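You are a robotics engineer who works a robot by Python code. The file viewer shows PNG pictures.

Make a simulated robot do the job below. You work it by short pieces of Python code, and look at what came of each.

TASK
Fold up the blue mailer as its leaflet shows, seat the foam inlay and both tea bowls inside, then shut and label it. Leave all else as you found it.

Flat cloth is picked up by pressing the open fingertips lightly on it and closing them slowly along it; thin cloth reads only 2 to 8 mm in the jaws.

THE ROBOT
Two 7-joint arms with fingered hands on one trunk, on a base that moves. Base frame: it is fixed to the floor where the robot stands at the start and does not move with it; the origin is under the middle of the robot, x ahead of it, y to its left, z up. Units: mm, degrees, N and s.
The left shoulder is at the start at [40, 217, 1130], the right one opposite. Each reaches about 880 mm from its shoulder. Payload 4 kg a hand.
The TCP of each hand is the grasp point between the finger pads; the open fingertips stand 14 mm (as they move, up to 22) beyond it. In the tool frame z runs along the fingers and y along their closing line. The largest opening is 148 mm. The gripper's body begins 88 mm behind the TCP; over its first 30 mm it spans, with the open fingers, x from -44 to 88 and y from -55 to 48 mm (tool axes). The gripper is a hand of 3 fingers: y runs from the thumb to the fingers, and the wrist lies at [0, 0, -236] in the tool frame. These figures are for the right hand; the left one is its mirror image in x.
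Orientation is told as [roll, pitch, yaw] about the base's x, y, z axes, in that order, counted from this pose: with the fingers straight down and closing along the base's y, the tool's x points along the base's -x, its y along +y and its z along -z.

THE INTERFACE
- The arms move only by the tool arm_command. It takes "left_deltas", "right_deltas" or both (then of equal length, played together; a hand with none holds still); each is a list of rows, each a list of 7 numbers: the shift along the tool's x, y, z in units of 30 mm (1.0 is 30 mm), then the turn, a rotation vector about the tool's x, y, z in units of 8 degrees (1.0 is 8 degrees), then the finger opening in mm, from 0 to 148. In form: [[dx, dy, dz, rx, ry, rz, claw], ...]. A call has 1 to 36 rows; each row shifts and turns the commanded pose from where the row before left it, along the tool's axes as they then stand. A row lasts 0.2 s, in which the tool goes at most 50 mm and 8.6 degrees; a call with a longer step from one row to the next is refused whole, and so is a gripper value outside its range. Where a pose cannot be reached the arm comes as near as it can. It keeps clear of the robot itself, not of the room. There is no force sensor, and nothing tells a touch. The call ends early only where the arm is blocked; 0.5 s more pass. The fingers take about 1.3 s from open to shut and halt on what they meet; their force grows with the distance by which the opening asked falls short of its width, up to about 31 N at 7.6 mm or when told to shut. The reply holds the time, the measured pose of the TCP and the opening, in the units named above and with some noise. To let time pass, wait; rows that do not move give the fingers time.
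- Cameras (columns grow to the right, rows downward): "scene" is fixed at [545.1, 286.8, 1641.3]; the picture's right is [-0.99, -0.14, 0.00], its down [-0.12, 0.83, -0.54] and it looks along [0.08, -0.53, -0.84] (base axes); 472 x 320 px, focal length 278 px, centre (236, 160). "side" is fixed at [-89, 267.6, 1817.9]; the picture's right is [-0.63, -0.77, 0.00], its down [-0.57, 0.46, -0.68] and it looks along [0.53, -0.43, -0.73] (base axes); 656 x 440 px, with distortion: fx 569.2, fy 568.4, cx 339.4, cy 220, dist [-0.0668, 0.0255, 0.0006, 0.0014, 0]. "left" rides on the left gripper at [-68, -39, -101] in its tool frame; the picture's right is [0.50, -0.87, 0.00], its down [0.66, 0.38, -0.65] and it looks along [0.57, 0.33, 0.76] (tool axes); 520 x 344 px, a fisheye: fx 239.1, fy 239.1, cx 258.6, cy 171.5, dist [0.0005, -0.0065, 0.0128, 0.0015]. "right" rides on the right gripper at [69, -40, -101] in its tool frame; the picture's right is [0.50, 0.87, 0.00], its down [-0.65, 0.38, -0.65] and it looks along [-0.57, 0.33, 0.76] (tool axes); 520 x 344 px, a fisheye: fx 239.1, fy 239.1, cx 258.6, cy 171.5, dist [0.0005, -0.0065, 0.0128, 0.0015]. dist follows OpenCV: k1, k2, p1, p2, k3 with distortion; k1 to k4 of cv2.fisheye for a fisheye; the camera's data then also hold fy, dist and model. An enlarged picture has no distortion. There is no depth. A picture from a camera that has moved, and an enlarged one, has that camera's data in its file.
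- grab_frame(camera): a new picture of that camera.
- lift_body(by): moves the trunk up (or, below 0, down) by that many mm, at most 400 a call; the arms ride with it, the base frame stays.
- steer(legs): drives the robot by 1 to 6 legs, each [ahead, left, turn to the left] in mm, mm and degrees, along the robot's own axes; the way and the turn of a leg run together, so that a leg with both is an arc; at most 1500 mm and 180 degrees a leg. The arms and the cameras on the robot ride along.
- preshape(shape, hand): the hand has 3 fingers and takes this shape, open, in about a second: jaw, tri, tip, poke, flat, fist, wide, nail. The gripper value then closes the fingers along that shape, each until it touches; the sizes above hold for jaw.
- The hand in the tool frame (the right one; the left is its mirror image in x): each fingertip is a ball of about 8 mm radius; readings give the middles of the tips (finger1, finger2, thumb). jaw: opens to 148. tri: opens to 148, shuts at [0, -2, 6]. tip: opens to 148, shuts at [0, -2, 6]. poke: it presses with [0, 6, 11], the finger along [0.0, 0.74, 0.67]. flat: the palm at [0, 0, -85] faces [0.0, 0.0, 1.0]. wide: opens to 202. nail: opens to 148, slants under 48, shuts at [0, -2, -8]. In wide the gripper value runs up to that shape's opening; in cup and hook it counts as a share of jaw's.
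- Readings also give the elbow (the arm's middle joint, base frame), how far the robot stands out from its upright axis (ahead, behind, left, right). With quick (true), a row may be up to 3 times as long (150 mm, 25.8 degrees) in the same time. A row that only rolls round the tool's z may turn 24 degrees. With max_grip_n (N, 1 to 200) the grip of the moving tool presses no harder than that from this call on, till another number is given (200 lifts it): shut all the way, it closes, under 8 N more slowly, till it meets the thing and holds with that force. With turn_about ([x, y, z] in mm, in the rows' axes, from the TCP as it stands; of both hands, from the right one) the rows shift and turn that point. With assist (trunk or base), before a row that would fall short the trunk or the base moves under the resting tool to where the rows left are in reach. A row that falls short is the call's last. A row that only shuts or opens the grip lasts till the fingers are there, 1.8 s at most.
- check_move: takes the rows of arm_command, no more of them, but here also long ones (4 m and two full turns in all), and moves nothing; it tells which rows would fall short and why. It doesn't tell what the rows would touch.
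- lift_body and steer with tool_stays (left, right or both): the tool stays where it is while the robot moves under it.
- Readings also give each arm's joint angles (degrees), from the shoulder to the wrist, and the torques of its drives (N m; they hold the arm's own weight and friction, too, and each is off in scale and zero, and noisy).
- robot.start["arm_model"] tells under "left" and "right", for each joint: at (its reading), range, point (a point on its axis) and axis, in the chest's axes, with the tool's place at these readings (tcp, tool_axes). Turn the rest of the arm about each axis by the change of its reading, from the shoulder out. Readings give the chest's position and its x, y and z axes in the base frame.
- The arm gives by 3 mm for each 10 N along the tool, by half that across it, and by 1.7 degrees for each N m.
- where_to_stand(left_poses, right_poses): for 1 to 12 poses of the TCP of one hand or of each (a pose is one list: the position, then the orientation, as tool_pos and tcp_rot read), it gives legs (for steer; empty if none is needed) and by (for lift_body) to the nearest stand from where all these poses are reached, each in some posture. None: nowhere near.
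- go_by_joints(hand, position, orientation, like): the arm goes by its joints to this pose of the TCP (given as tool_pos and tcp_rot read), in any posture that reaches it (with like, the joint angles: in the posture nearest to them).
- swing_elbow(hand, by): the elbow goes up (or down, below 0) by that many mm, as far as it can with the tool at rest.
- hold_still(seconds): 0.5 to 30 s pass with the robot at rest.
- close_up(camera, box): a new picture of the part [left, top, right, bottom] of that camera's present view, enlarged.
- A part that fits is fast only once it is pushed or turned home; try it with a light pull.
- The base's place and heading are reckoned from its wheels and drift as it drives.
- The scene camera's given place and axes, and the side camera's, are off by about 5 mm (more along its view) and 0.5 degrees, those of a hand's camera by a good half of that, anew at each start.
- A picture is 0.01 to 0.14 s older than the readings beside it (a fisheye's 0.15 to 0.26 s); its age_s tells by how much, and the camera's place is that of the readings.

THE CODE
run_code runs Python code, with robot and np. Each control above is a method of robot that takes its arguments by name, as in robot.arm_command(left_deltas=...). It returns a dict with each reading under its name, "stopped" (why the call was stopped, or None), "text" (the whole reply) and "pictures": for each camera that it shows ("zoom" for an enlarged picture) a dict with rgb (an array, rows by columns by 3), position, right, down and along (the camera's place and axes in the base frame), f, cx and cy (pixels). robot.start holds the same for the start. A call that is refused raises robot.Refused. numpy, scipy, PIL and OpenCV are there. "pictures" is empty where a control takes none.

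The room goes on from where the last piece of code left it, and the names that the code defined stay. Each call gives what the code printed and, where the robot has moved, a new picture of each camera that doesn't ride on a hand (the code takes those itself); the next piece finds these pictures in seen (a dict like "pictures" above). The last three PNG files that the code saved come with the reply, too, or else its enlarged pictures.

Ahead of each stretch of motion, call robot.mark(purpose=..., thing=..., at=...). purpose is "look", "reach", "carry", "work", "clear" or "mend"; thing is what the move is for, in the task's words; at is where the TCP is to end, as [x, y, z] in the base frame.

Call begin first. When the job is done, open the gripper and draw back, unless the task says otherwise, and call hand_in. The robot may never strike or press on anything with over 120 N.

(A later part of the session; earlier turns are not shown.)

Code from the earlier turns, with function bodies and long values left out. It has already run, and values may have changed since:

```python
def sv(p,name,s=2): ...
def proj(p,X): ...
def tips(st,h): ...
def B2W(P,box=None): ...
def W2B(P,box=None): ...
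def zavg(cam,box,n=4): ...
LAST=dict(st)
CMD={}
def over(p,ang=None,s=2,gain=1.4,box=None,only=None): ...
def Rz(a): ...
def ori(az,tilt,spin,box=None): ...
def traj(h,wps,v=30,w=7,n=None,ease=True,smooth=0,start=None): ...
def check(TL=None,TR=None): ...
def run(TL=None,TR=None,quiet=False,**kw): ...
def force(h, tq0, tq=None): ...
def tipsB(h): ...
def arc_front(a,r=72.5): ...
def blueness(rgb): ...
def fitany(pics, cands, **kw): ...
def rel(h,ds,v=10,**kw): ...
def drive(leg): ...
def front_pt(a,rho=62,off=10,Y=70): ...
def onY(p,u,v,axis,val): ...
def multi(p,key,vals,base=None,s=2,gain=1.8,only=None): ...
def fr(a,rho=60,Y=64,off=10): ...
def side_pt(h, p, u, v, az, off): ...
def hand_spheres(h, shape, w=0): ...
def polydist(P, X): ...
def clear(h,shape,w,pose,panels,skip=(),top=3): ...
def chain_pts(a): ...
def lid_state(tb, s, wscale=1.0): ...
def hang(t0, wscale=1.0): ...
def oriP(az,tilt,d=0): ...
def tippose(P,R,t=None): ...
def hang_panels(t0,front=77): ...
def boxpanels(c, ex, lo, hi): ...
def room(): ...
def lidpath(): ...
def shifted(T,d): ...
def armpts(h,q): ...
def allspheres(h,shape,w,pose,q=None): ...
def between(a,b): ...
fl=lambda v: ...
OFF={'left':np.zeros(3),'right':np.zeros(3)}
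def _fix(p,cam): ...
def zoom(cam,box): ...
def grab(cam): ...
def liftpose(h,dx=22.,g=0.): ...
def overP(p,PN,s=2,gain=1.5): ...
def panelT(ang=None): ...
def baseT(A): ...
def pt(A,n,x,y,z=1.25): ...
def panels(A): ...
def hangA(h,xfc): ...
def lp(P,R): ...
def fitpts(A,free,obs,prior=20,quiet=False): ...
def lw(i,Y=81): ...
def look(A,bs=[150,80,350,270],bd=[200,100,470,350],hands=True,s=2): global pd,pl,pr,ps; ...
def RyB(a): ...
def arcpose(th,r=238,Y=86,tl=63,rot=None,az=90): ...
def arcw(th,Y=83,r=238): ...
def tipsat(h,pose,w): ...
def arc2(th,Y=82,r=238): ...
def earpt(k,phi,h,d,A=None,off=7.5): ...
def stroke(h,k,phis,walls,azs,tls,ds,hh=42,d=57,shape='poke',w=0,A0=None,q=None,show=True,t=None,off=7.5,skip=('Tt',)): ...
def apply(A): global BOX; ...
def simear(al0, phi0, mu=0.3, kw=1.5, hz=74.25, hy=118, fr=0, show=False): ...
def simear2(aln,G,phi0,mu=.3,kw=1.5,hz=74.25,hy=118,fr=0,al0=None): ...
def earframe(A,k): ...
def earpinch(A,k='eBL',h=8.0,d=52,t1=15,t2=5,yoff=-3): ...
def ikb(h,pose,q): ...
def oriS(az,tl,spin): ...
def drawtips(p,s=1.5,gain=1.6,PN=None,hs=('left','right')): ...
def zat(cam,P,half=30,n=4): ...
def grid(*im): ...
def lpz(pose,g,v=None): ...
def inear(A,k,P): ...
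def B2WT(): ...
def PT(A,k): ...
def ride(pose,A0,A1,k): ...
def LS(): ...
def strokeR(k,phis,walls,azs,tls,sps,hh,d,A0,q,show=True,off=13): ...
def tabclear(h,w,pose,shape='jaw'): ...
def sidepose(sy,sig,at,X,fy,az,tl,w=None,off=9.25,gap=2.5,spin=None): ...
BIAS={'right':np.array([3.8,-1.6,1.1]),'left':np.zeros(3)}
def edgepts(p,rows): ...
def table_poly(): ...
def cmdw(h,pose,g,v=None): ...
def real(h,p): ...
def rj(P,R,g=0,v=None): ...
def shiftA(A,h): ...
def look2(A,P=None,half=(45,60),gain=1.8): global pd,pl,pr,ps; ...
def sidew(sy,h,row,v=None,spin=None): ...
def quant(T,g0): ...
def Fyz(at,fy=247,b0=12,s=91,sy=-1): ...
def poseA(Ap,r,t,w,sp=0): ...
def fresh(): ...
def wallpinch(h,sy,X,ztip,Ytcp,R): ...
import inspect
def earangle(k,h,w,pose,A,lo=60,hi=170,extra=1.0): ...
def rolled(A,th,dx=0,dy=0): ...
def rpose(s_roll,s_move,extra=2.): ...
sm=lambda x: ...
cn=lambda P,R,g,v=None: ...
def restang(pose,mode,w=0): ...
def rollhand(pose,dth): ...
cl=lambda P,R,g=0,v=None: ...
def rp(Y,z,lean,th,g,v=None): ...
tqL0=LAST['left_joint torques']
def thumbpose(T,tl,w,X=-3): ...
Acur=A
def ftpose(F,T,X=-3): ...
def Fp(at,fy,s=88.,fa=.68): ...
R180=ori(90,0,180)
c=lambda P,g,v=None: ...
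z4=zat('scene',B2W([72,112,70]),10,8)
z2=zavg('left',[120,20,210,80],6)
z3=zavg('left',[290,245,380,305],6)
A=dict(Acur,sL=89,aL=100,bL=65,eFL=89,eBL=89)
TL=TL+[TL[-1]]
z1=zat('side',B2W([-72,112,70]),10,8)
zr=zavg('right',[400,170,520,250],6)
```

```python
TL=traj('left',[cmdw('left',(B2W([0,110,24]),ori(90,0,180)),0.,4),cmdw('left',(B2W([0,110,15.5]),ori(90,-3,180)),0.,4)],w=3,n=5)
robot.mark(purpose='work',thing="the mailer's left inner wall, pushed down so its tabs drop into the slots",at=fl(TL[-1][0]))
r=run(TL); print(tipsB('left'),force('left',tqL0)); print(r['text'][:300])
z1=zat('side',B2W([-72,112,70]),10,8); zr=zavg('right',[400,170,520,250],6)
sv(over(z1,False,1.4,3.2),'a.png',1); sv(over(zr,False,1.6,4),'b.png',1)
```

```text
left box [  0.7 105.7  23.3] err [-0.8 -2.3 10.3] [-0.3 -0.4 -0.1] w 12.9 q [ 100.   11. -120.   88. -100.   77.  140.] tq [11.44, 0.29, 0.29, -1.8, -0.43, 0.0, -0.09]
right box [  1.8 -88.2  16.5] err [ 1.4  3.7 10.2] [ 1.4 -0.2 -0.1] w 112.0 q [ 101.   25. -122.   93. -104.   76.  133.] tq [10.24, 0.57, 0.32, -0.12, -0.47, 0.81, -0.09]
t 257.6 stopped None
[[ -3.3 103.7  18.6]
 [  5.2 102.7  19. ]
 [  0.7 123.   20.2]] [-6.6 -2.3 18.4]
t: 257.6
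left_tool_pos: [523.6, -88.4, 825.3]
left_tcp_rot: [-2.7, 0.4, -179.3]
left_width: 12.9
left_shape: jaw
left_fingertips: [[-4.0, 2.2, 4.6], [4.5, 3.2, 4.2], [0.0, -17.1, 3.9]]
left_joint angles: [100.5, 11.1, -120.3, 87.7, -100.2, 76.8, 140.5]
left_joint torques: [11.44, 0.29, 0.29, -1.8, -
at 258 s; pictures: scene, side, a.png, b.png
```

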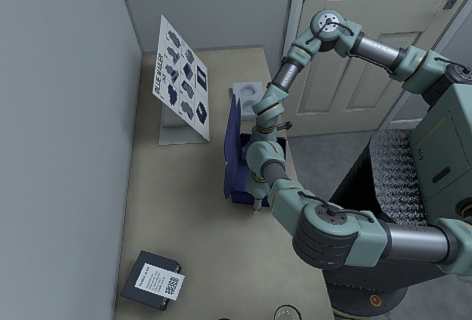

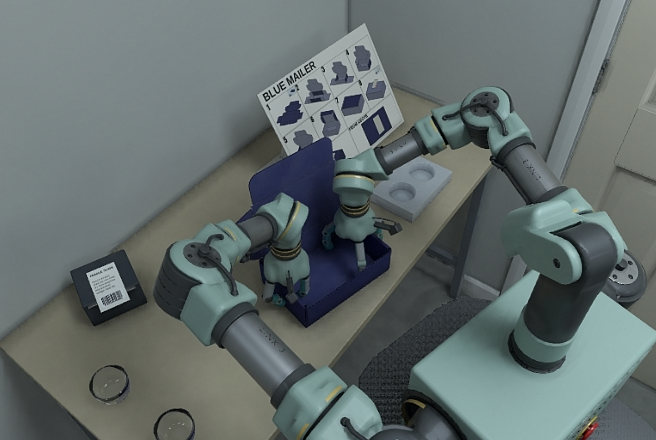

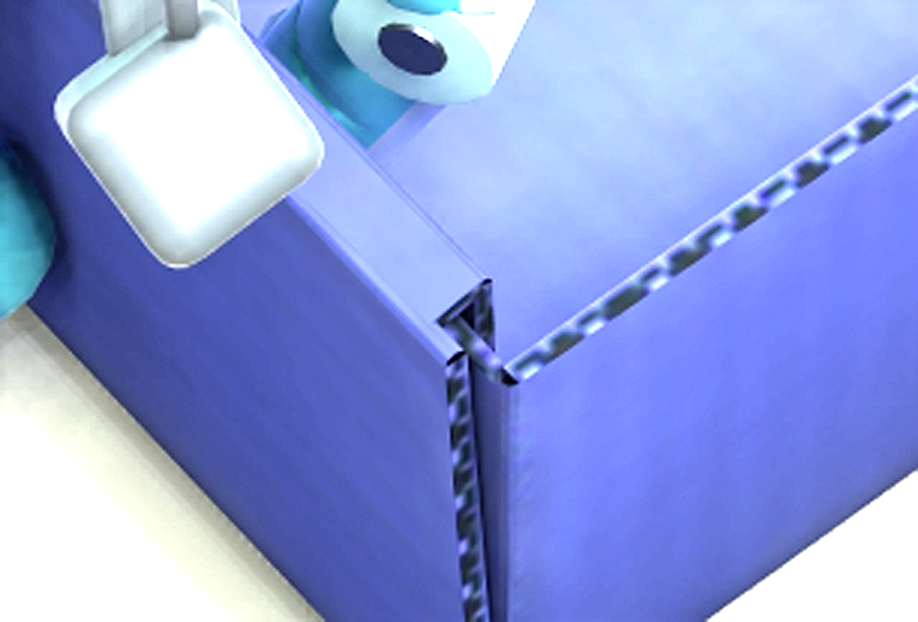

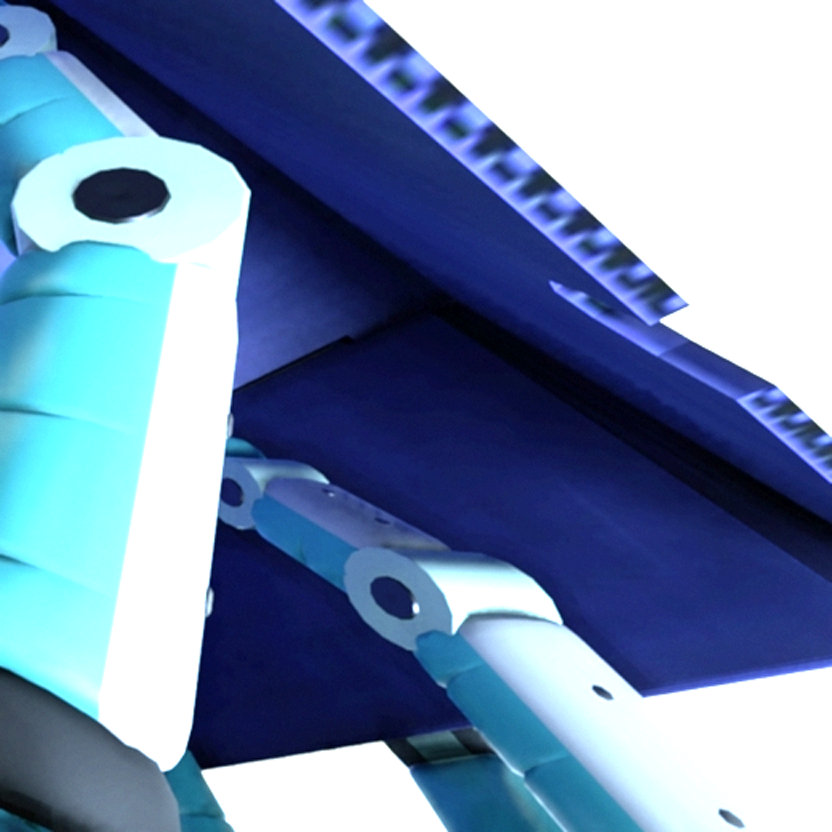

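```python
zr=zat('right',B2W([-55,110,3]),14,8); zl=zat('left',B2W([-55,-110,3]),14,8); zs=zat('scene',B2W([-45,-110,3]),8,8); zs2=zat('side',B2W([-72,-113,70]),10,8)
def show(z,gam=.5):
    x=z['rgb'].astype(float); x=(x/np.percentile(x,97))**gam; return (np.clip(x,0,1)*255).astype(np.uint8)
sv(np.vstack([show(zr),show(zl)]),'a.png',1.6); sv(show(zs),'b.png',1.8); sv(over(zs2,False,1.4,3.2),'c.png',1)
```

```text
at 258 s; pictures: a.png, b.png, c.png
```

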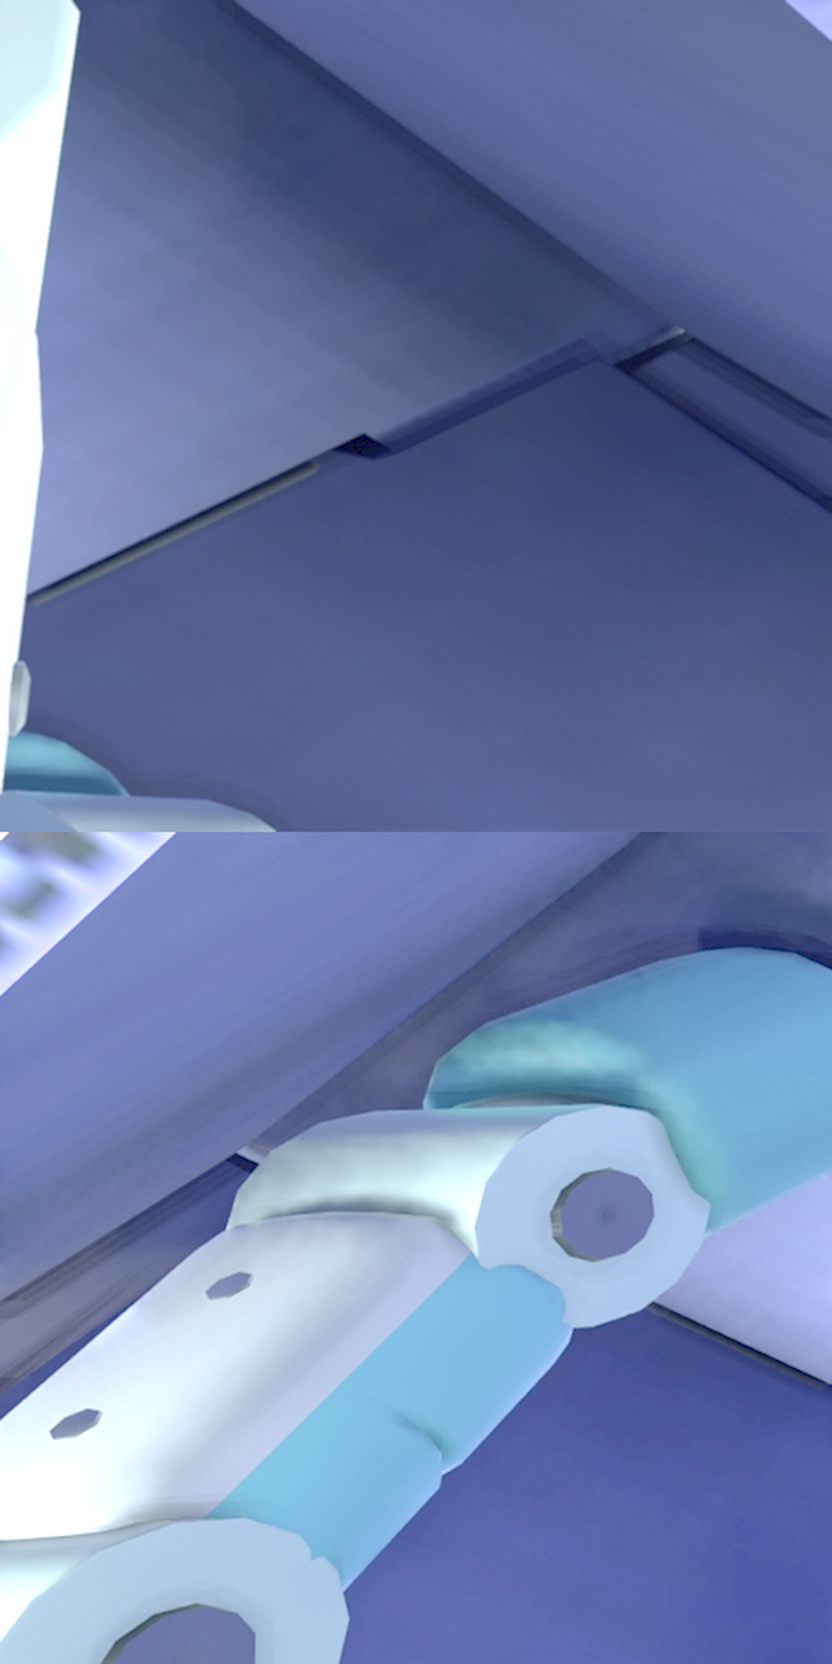

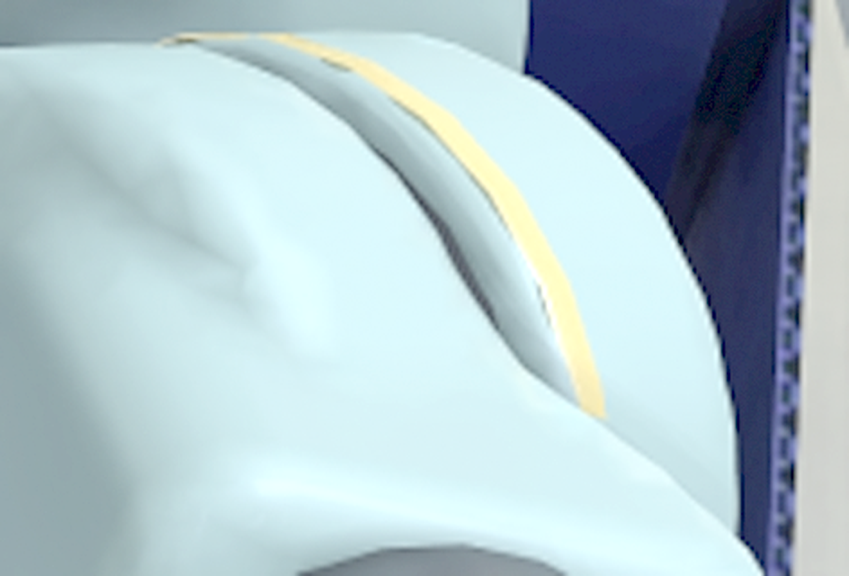

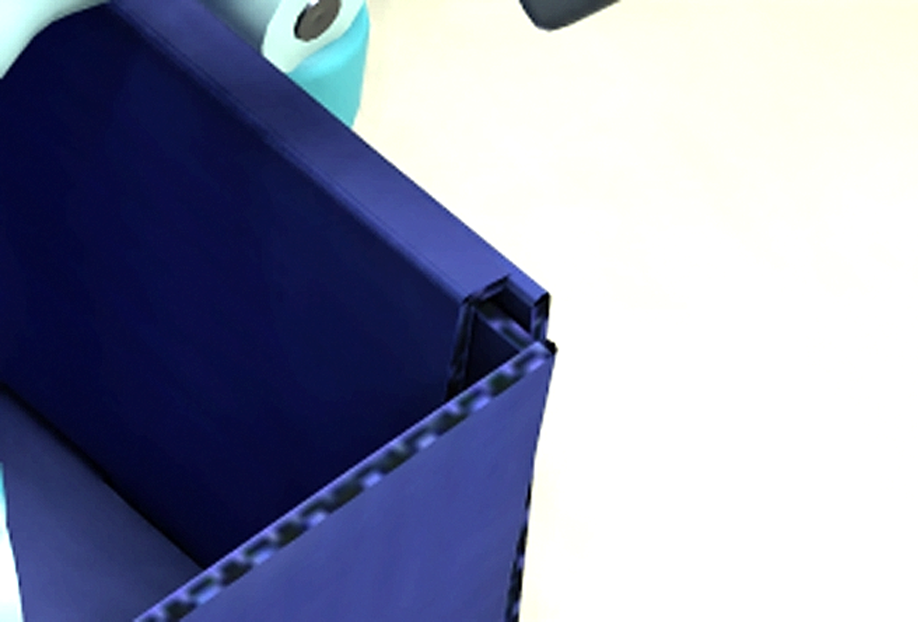

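```python
A=dict(Acur,sL=90,aL=90,bL=90,eFL=90,eBL=90)
from PIL import Image, ImageDraw
im=Image.fromarray(show(zr)).resize((1040,1040),Image.LANCZOS); d=ImageDraw.Draw(im); s=1040/zr['rgb'].shape[1]
P=np.array([pt(A,'bL',x,y,0) for x,y in[(-73.5,197.5),(-70.5,268.5),(-55,268.5),(-53,271.5),(-27,271.5),(-25,268.5)]])
q=proj(zr,B2W(P))*s; off=np.array([600,358])*1040/832-q[1]; print(P,off)
d.line([tuple(x) for x in q+off],fill=(255,128,0),width=1)
S=np.array([[-24,109,2.5],[-56,109,2.5],[-56,113.5,2.5]]); q=proj(zr,B2W(S))*s+off; d.line([tuple(x) for x in q],fill=(0,255,0),width=1)
S=np.array([[-20,110.25,2.5],[-75,110.25,2.5]]); q=proj(zr,B2W(S))*s+off; d.line([tuple(x) for x in q],fill=(255,0,0),width=1)
im.save('a.png'); print(zr['position'],W2B(zr['position']))
```

```text
[[-73.5 110.3  74.2]
 [-70.5 110.2   3.2]
 [-55.  110.2   3.2]
 [-53.  110.2   0.2]
 [-27.  110.2   0.2]
 [-25.  110.2   3.2]] [-5.5 73.8]
[ 457.5 -315.6  923.1] [ -68.6 -120.5  121.1]
at 258 s; pictures: a.png
```

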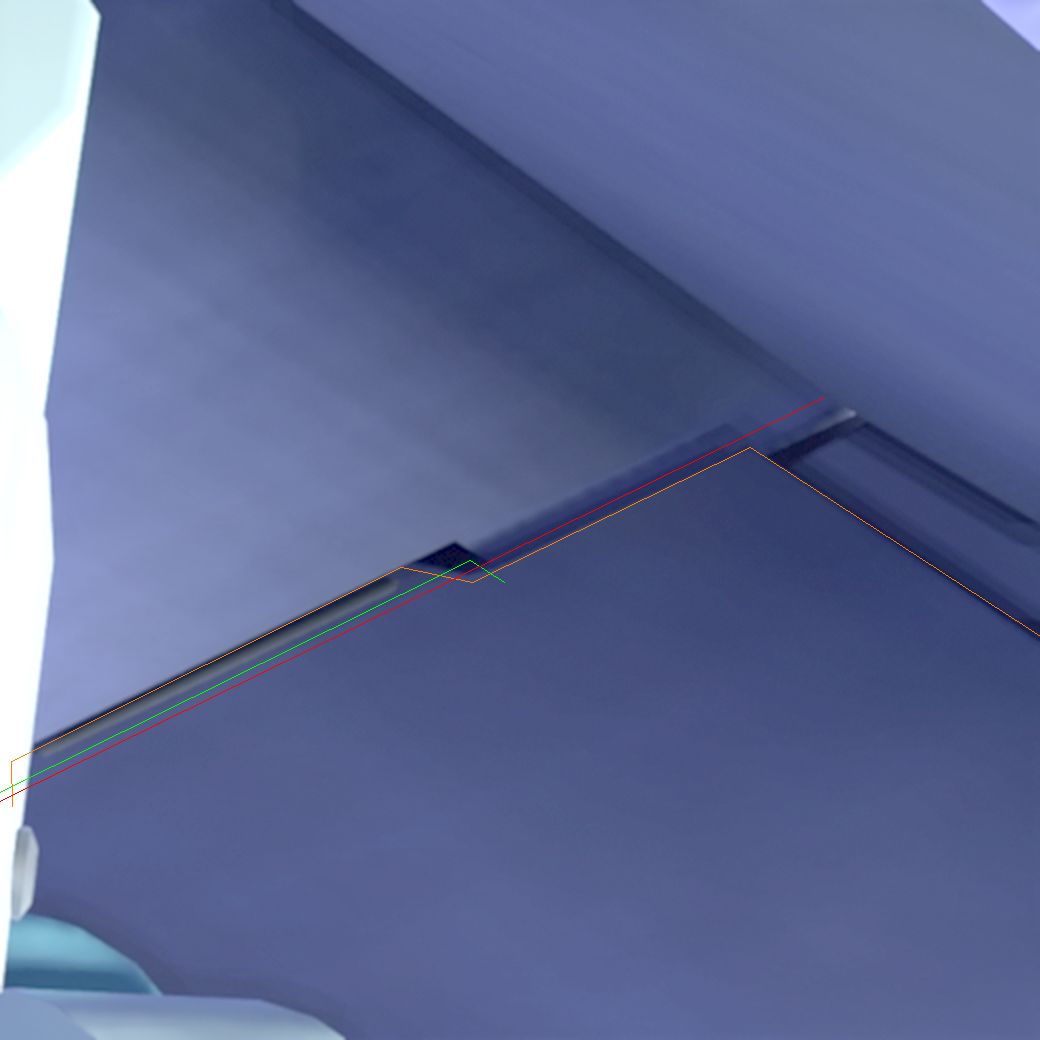

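```python
H6=dict(Acur,sL=90,aL=90,bL=90,eFL=90,eBL=90,front=86,back=86)
BIAS['left']=np.array([0,-1.6,0]); OFF['left']=np.array([-1.,0,2.]); print(BIAS,OFF,tipsB('right'))
pr=grab('right'); sv(overP(pr,panels(shiftA(H6,'right')),2,1.6),'a.png',1)
R0_=ori(90,0,0)
cl=lambda P,g,v=None,R=R180: cmdw('left',(B2W(P),R),g,v)
cr=lambda P,g,v=None,R=R0_: cmdw('right',(B2W(P),R),g,v)
WL=[cl([0,110,25],44,6),cl([0,113,50],76,20),cl([0,119,92],76,20),cl([0,130,101],76,12),cl([0,136.5,97],76,8)]
WR=[cr([0,-86,24],112,10,ori(90,3,0)),cr([0,-100,55],112,20),cr([0,-124,94],112,20),cr([0,-138,101],112,12),cr([0,-145.5,97],112,8)]
TL=quant(traj('left',WL,smooth=.5,n=10),0.); TR=traj('right',WR,smooth=.5,n=10)
TL=[(p,R,[30.,52.,76.][i] if i<3 else 76.) for i,(p,R,g) in enumerate(TL)]
PN=panels(H6)
for (p,R,g),(p2,R2,g2) in zip(TL,TR): print(W2B(p).round(0),g,clear('left','jaw',g,(real('left',p),R),PN,top=2),W2B(p2).round(0),clear('right','jaw',g2,(real('right',p2),R2),PN,top=2))
print(check(TL,TR))
```

```text
{'right': array([ 2.5, -3. ,  1.8]), 'left': array([ 0. , -1.6,  0. ])} {'left': array([-1.,  0.,  2.]), 'right': array([0.5, 0. , 1.5])} [[ -52.3  -54.8    8.9]
 [  58.6  -57.9    9.6]
 [   0.4 -153.    12.4]]
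[  1. 108.  15.] 30.0 [(-0.4, 'At', 'base'), (2.1, 'At', 'table')] [  1. -91.  10.] [(-9.2, 'Bt', 'base'), (-6.7, 'Bt', 'table')]
[  1. 108.  18.] 52.0 [(3.2, 'At', 'base'), (5.7, 'At', 'table')] [  1. -90.  17.] [(-1.6, 'Bt', 'base'), (0.9, 'Bt', 'table')]
[  1. 109.  24.] 76.0 [(9.8, 'At', 'base'), (12.3, 'At', 'table')] [  2. -92.  29.] [(11.3, 'Bt', 'base'), (12.0, 'Am', 'front')]
[  1. 110.  39.] 76.0 [(13.3, 'Bd', 'bL'), (16.3, 'Ad', 'eBL')] [  2. -99.  47.] [(13.4, 'Am', 'front'), (13.4, 'Bm', 'back')]
[  1. 113.  56.] 76.0 [(11.0, 'Bd', 'bL'), (12.8, 'Ad', 'aL')] [   2. -109.   65.] [(14.9, 'Ad', 'front'), (14.9, 'Bd', 'back')]
[  1. 115.  75.] 76.0 [(8.5, 'Bt', 'bL'), (8.7, 'Ad', 'aL')] [   2. -119.   82.] [(16.2, 'Bd', 'lid'), (17.0, 'At', 'front')]
[  1. 119.  90.] 76.0 [(8.9, 'At', 'aL'), (8.9, 'Bt', 'bL')] [   2. -130.   95.] [(13.0, 'At', 'aR'), (13.0, 'At', 'bR')]
[  1. 127.  97.] 76.0 [(10.5, 'At', 'aL'), (10.5, 'At', 'bL')] [   2. -140.  100.] [(11.2, 'At', 'aR'), (11.2, 'At', 'bR')]
[  1. 133.  96.] 76.0 [(8.9, 'At', 'aL'), (8.9, 'At', 'bL')] [   2. -146.   99.] [(8.8, 'At', 'aR'), (8.8, 'At', 'bR')]
[  1. 135.  95.] 76.0 [(7.5, 'At', 'aL'), (7.6, 'At', 'bL')] [   2. -148.   97.] [(7.5, 'At', 'aR'), (7.6, 'At', 'bR')]
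every row is in reach
left fingertips at the last pose, as now bent (base frame): [[518.0, -61.0, 893.0], [527.0, -62.0, 894.0], [522.0, -42.0, 894.0]]
right fingertips at the last pose, as now bent (base frame): [[473.0, -312.0, 894.0], [584.0, -310.0, 894.0], [529.0, -407.0, 894.0]]
at 258 s; pictures: scene, side, a.png
```

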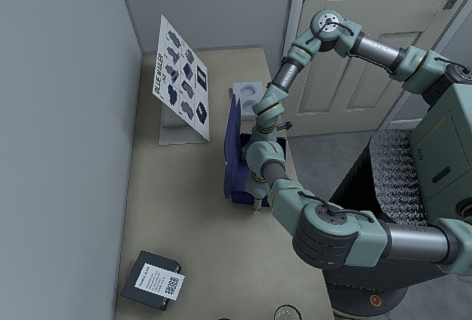

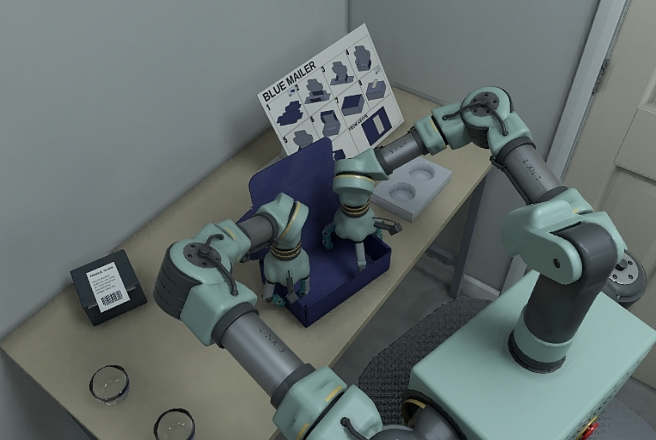

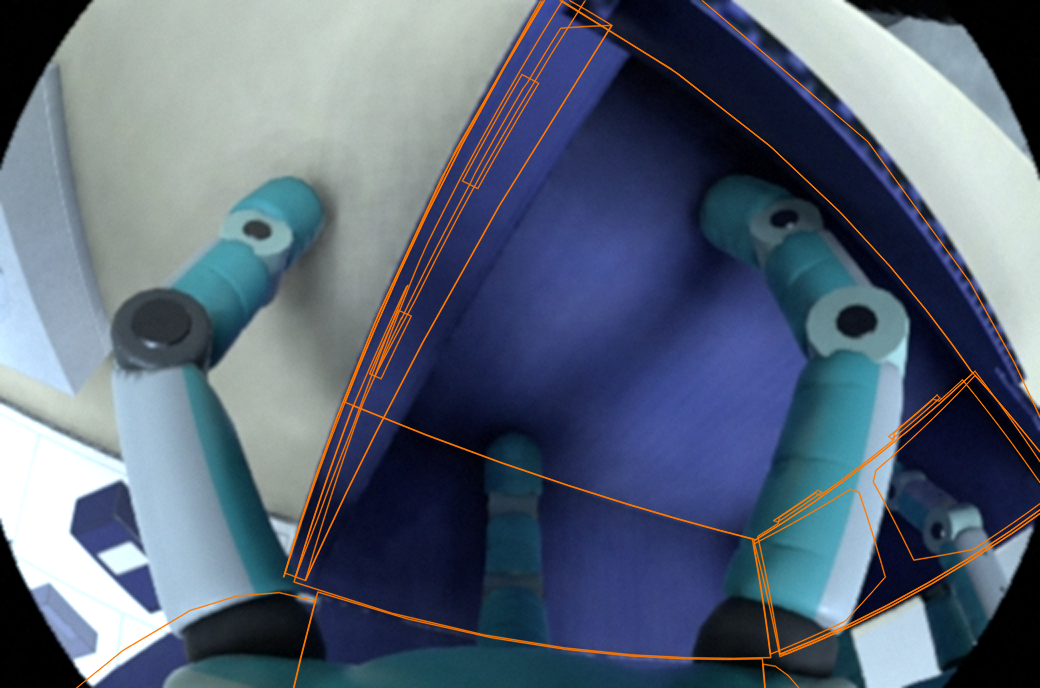

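```python
BIAS['right']=np.array([2.,-1.5,1.5])
WR=[cr([0,-86,24],112,10,ori(90,3,0)),cr([0,-100,55],112,20),cr([0,-124,94],112,20),cr([0,-138,101],112,12),cr([0,-145.5,97],112,8)]
TR=traj('right',WR,smooth=.5,n=11)
TL=[cl([0,108,21],0.,None,ori(90,-1.5,180)),cl([0,109,24],30.)]
TL+=[(p,R,[52.,76.][i] if i<2 else 76.) for i,(p,R,g) in enumerate(traj('left',[cl([0,112,45],76,20),cl([0,118,92],76,20),cl([0,130,101],76,12),cl([0,136.5,97],76,8)],smooth=.5,n=9,start=(TL[-1][0],TL[-1][1],76.)))]
robot.mark(purpose='reach',thing="the tops of the mailer's two side walls",at=fl(TL[-1][0]))
r=run(TL,TR); print(tipsB('left'),tipsB('right'))
look2(H6,P=[0,0,50],half=(70,100),gain=2.2)
```

```text
left box [ -0.6 134.9  96.9] err [-1.6  0.   1.9] [-0.1 -0.2  0. ] w 75.7 q [ 108.   19. -117.   94.  -96.   81.  136.] tq [19.11, 0.33, 6.27, -2.11, 0.13, 0.23, -0.05]
right box [   2.3 -148.3   97.8] err [ 0.8 -1.2  0.8] [-0.2  0.1  0.2] w 110.9 q [ 111.   35. -121.   98.  -99.   83.  121.] tq [18.15, -0.41, 5.99, -0.66, -0.07, 0.22, -0.07]
t 261.1 stopped None
[[-40.5 111.8  90.9]
 [ 38.5 112.4  90.7]
 [ -0.2 180.8  91.6]] [[ -52.6 -115.9   91.9]
 [  58.4 -116.3   91.9]
 [   2.5 -212.8   91. ]]
at 261 s; pictures: scene, side, a.png, b.png, c.png
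```

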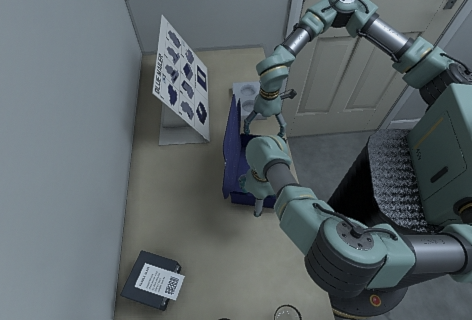

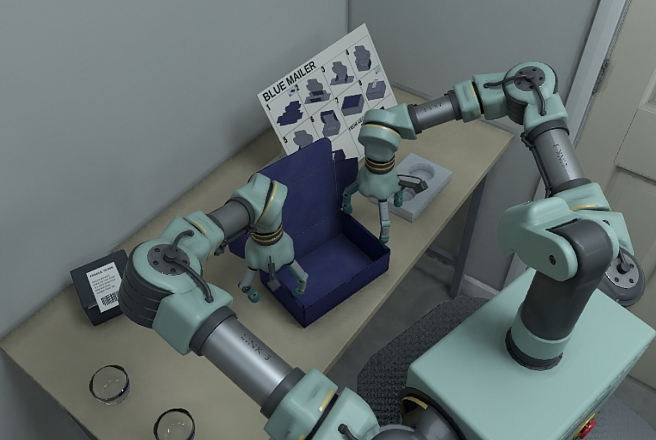

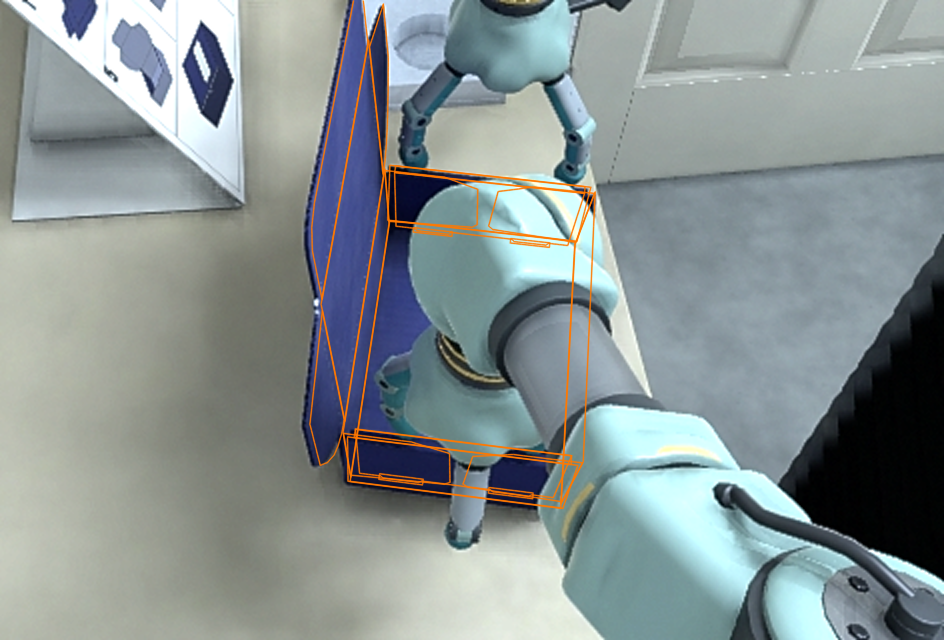

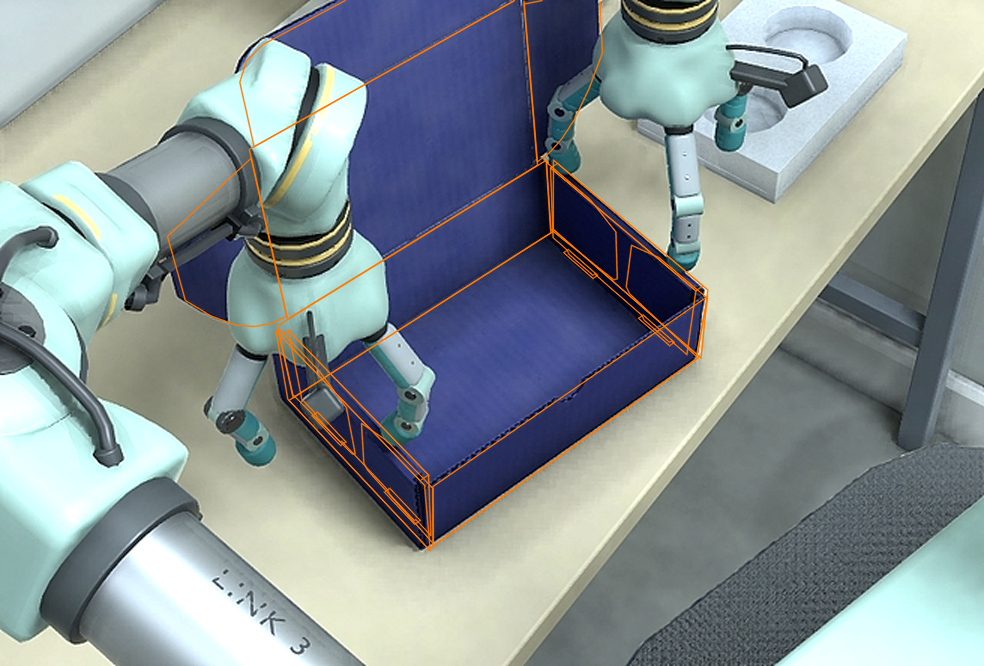

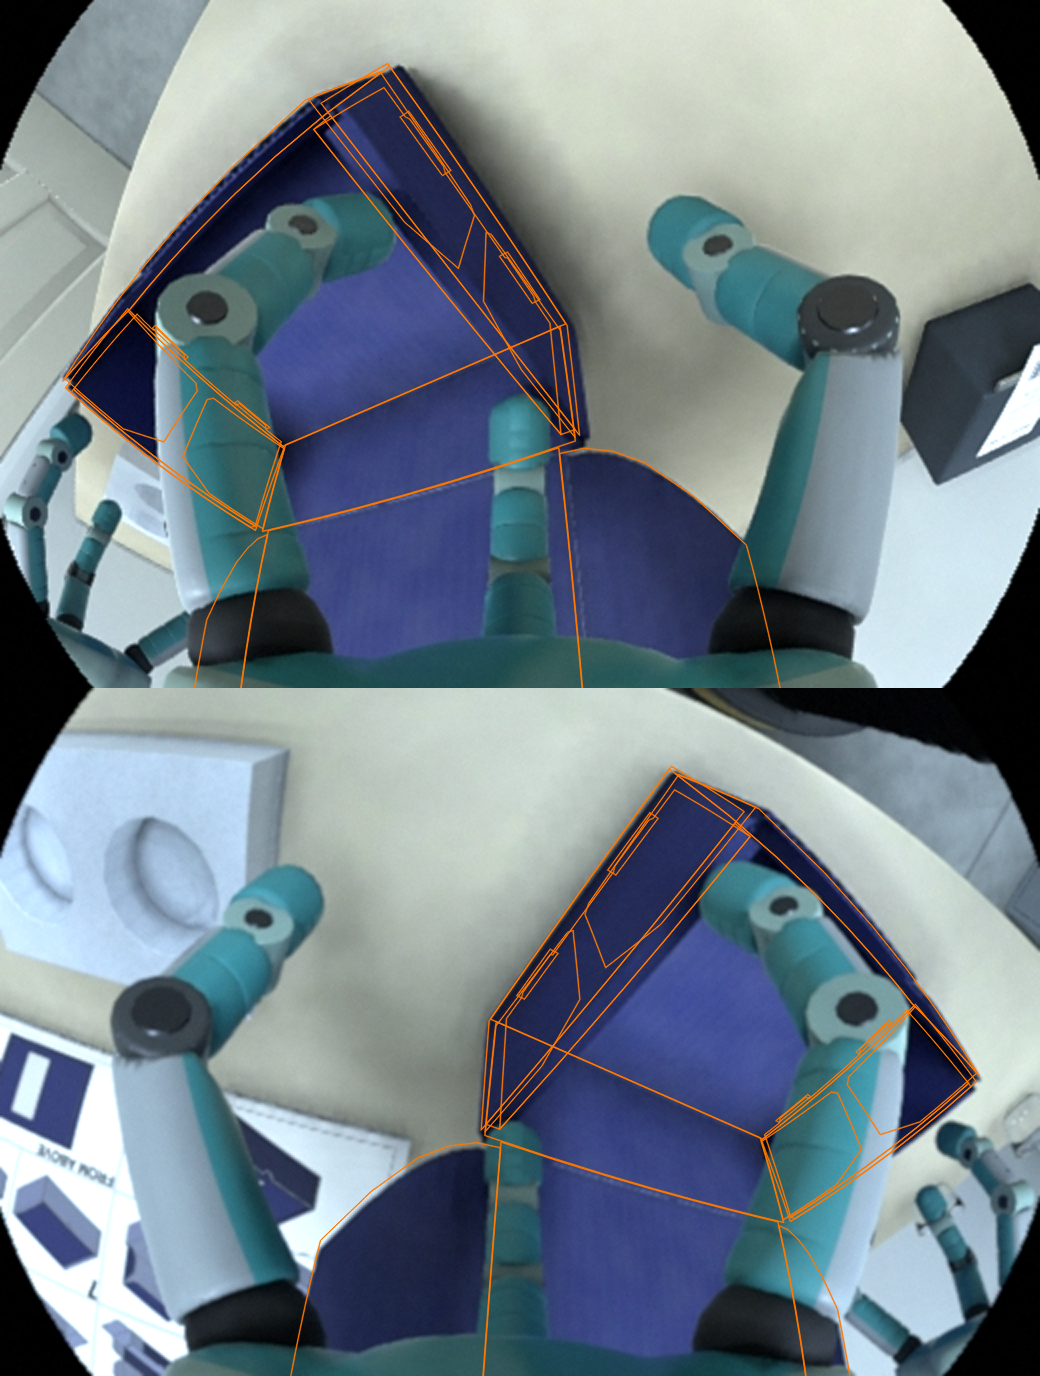

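```python
zs=[zat('left',B2W([-70,116,75]),16,4),zat('left',B2W([70,116,75]),16,4),zat('right',B2W([-70,-114,75]),16,4),zat('right',B2W([70,-114,75]),16,4)]
def ticks(z,sy,X,s=1.5):
    im=Image.fromarray(show(z,.6)).resize((int(z['rgb'].shape[1]*s),int(z['rgb'].shape[0]*s)),Image.LANCZOS); d=ImageDraw.Draw(im)
    for Y in (105,110,115,120,125):
        q=proj(z,B2W(np.array([[X,sy*Y,75.5],[X-np.sign(X)*8,sy*Y,75.5]])))*s; d.line([tuple(q[0]),tuple(q[1])],fill=(255,128,0)); d.text(tuple(q[1]),str(Y),fill=(255,255,0))
    return np.array(im)
I=[ticks(zs[0],1,-73.5),ticks(zs[1],1,73.5),ticks(zs[2],-1,-73.5),ticks(zs[3],-1,73.5)]
print([i.shape for i in I]); h=min(i.shape[0] for i in I); w=min(i.shape[1] for i in I)
sv(np.vstack([np.hstack([I[0][:h,:w],I[1][:h,:w]]),np.hstack([I[2][:h,:w],I[3][:h,:w]])]),'a.png',1)
```

```text
[(780, 780, 3), (780, 780, 3), (780, 780, 3), (780, 780, 3)]
at 261 s; pictures: a.png
```

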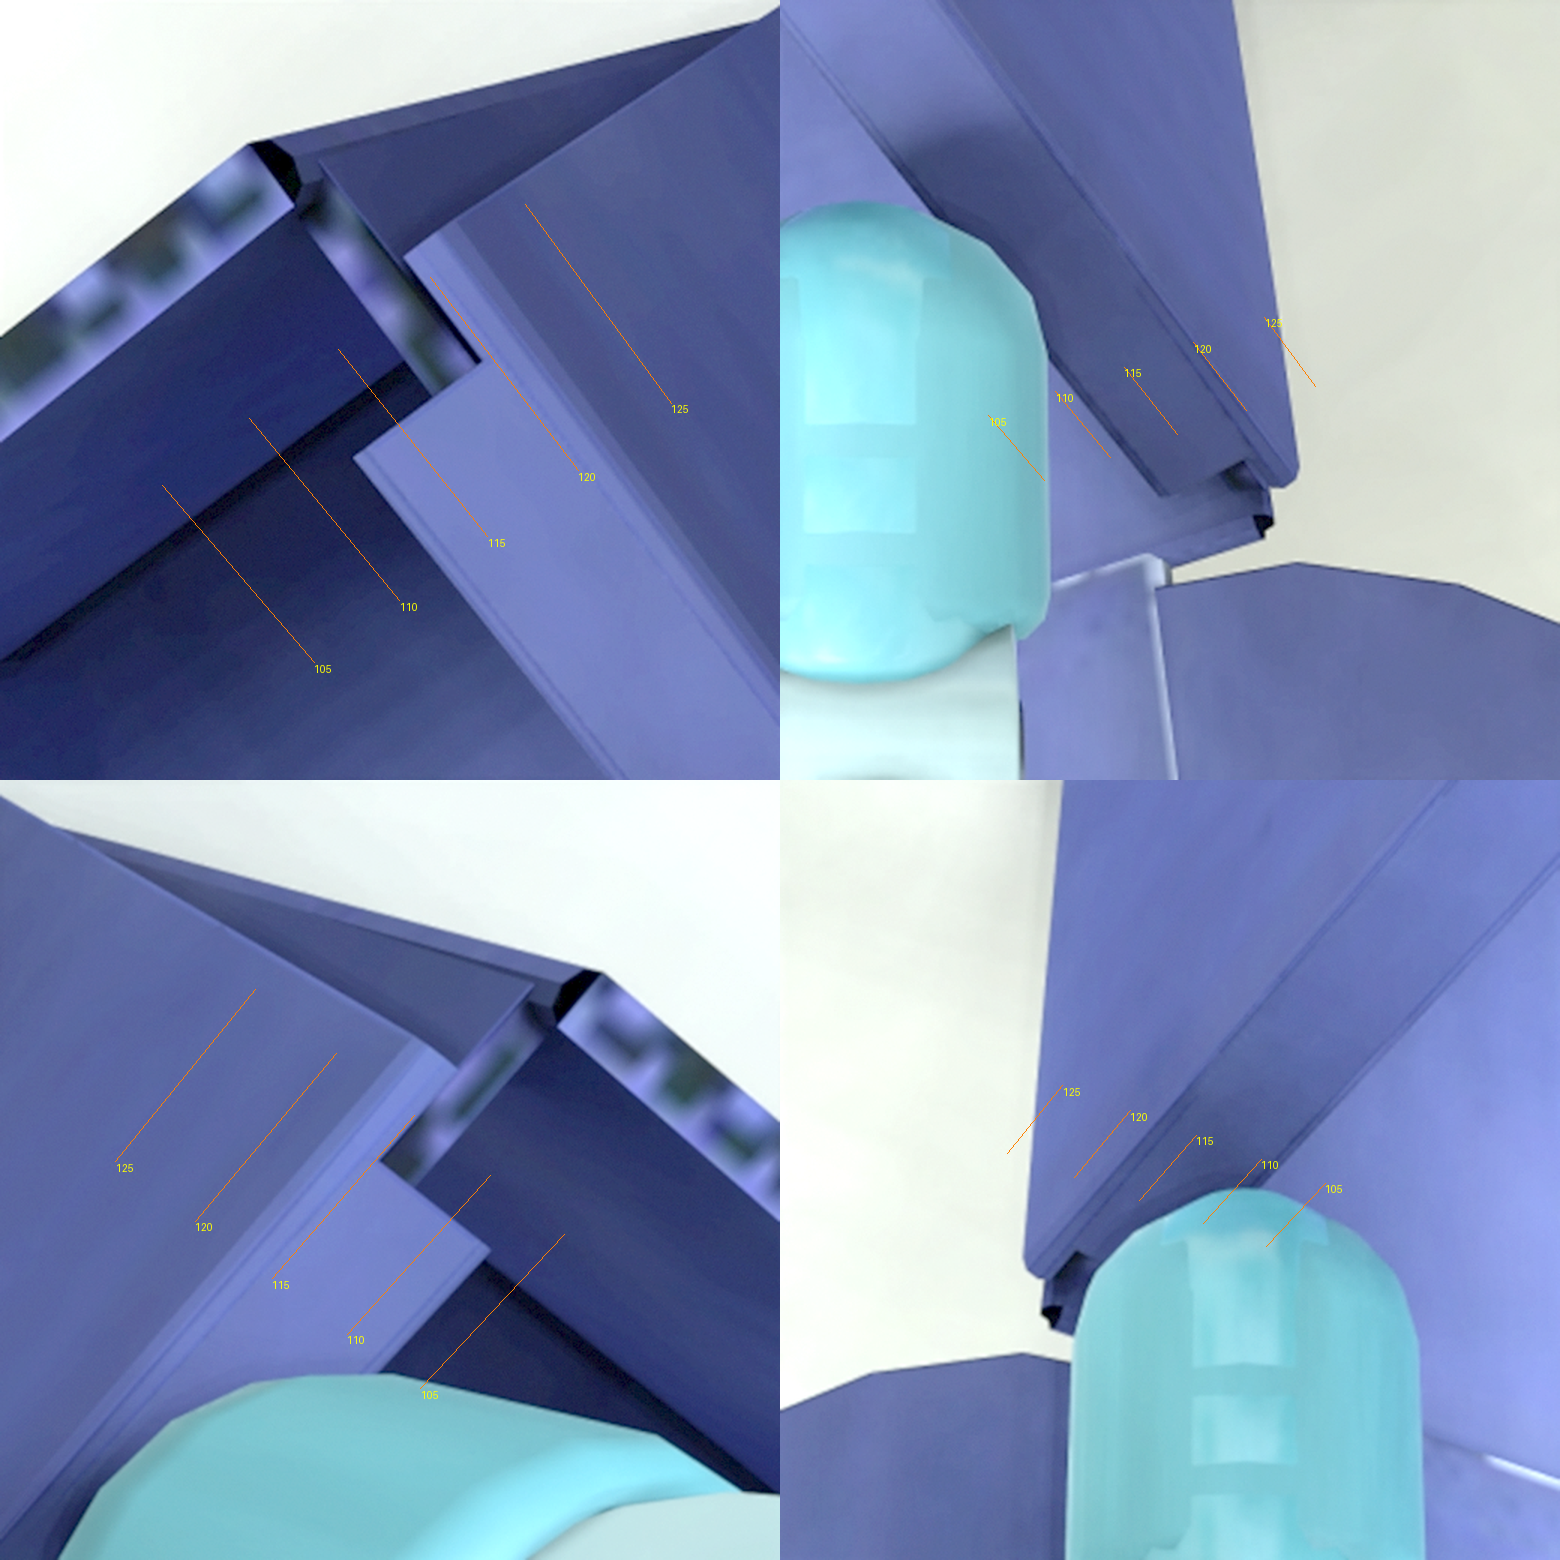

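```python
def tipcirc(p,h,s=2,rad=(8,10.5)):
    im=Image.fromarray(p['rgb']).resize((int(p['rgb'].shape[1]*s),int(p['rgb'].shape[0]*s)),Image.LANCZOS); d=ImageDraw.Draw(im)
    for c in tips(LAST,h):
        v=c-p['position']; v/=np.linalg.norm(v); a=np.cross(v,[0,0,1]); a/=np.linalg.norm(a); b=np.cross(v,a)
        for r_ in rad:
            q=(proj(p,np.array([c+r_*(np.cos(t)*a+np.sin(t)*b) for t in np.linspace(0,2*np.pi,40)]))+.5)*s-.5; d.line([tuple(x) for x in q],fill=(255,60,0))
    return np.array(im)
zl=zavg('left',[110,60,410,260],3); zr=zavg('right',[110,60,410,260],3)
a,b=tipcirc(zl,'left'),tipcirc(zr,'right'); sv(np.vstack([a,b]),'a.png',1)
```

```text
at 261 s; pictures: none, as the robot has not moved
```

```python
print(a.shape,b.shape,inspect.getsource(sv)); Image.fromarray(np.hstack([a,b])).save('d.png')
```

```text
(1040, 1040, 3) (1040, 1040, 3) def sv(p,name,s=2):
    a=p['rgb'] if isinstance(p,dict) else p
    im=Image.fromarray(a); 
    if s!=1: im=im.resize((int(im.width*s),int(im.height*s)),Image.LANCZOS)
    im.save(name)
at 261 s; pictures: none, as the robot has not moved
```

```python
sv(a[150:900],'a.png',1); sv(b[150:900],'b.png',1)
```

```text
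at 261 s; pictures: a.png, b.png
```

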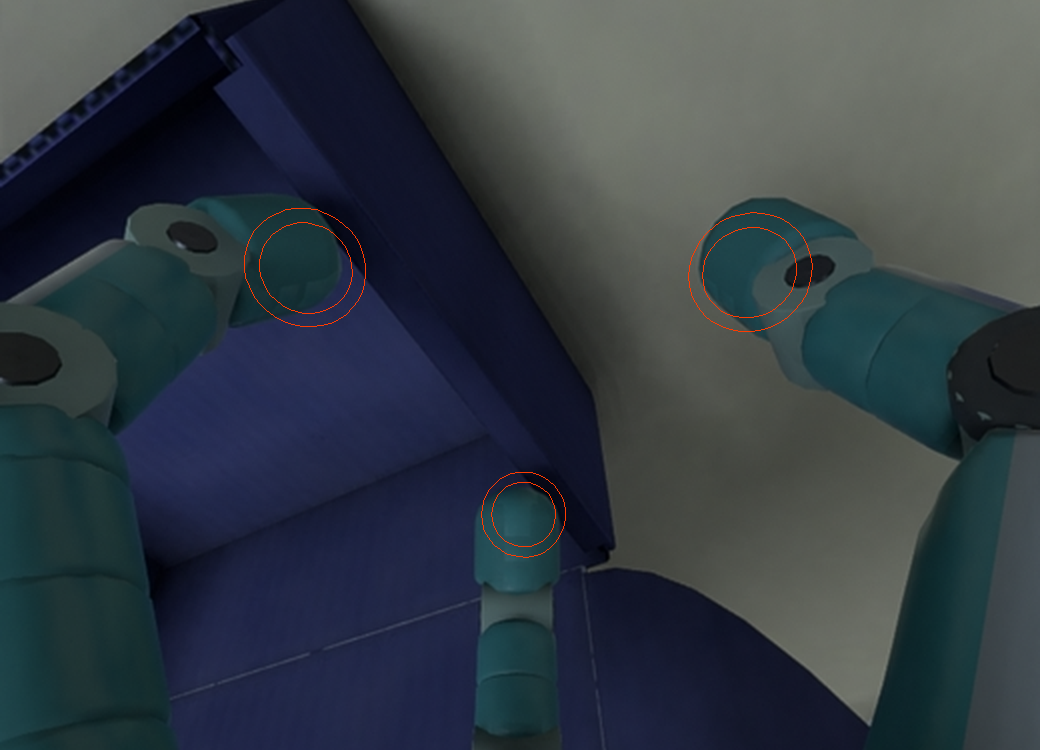

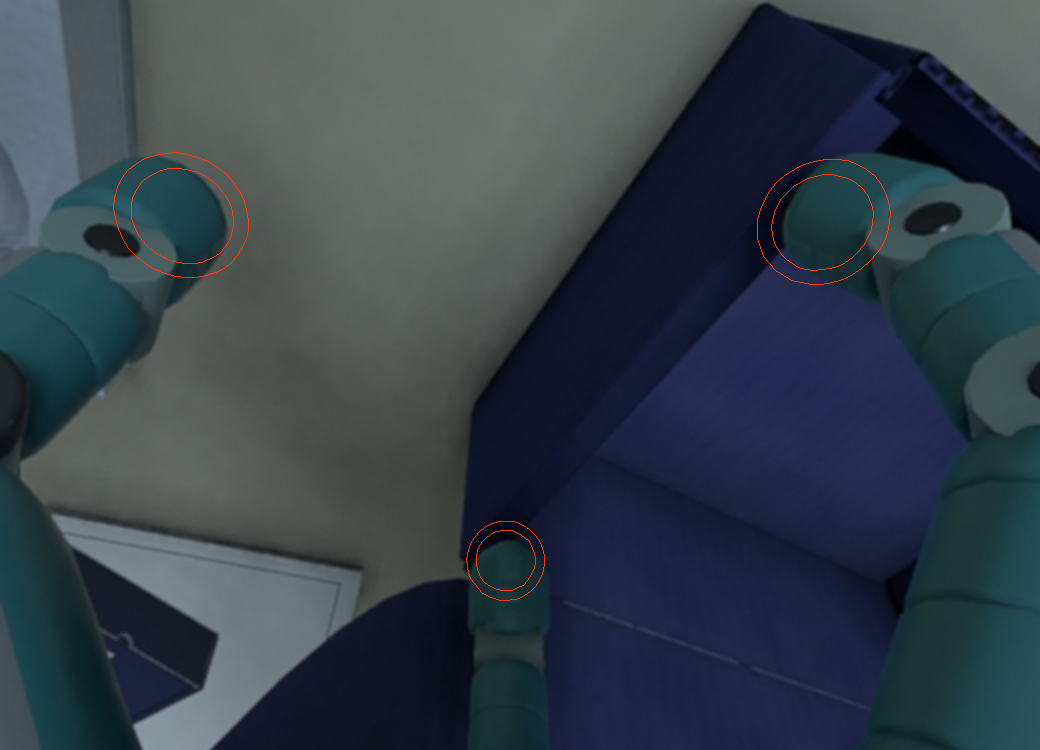

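```python
pl0,pr0=CMD['left'],CMD['right']; tqL0=LAST['left_joint torques']; tqR0=LAST['right_joint torques']
TL=[(pl0[0]+[0,dy_,dz],pl0[1],76.) for dy_,dz in[(2.5,-2),(4,-6),(4,-12),(4,-17),(4,-19)]]
TR=[(pr0[0]+[0,dy_,dz],pr0[1],112.) for dy_,dz in[(3.5,-2),(5.5,-6),(5.5,-12),(5.5,-17),(5.5,-19)]]
robot.mark(purpose='work',thing="the tops of the mailer's side walls, pressed so the tabs click home",at=fl(TL[-1][0]))
r=run(TL,TR); print(tipsB('left'),tipsB('right'),force('left',tqL0),force('right',tqR0))
z1=zat('side',B2W([-72,115,70]),10,8); z2=zat('side',B2W([-72,-110,70]),10,8)
sv(over(z1,False,1.4,3.2),'a.png',1); sv(over(z2,False,1.4,3.2),'b.png',1)
```

```text
left box [  0.5 137.4  88.3] err [-0.5 -1.5 12.3] [-1.  -0.3 -0.1] w 75.7 q [ 107.   19. -117.   94.  -97.   79.  136.] tq [9.92, -0.69, 0.72, -1.12, -0.31, 0.26, -0.04]
right box [   0.7 -139.8   85.7] err [-0.9  1.7  7.7] [ 0.7  0.8 -0. ] w 111.8 q [ 109.   34. -122.   96.  -98.   81.  121.] tq [11.02, -1.19, 2.03, 0.27, -0.4, 0.13, 0.0]
t 262.6 stopped None
[[-39.5 115.4  83.5]
 [ 39.8 114.1  83.2]
 [  1.  183.2  82.3]] [[ -54.9 -107.3   82.6]
 [  56.5 -106.8   78.9]
 [   0.6 -204.2   77.9]] [-1.6 -1.  19.4] [-1.   0.6 14.7]
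at 263 s; pictures: scene, side, a.png, b.png
```

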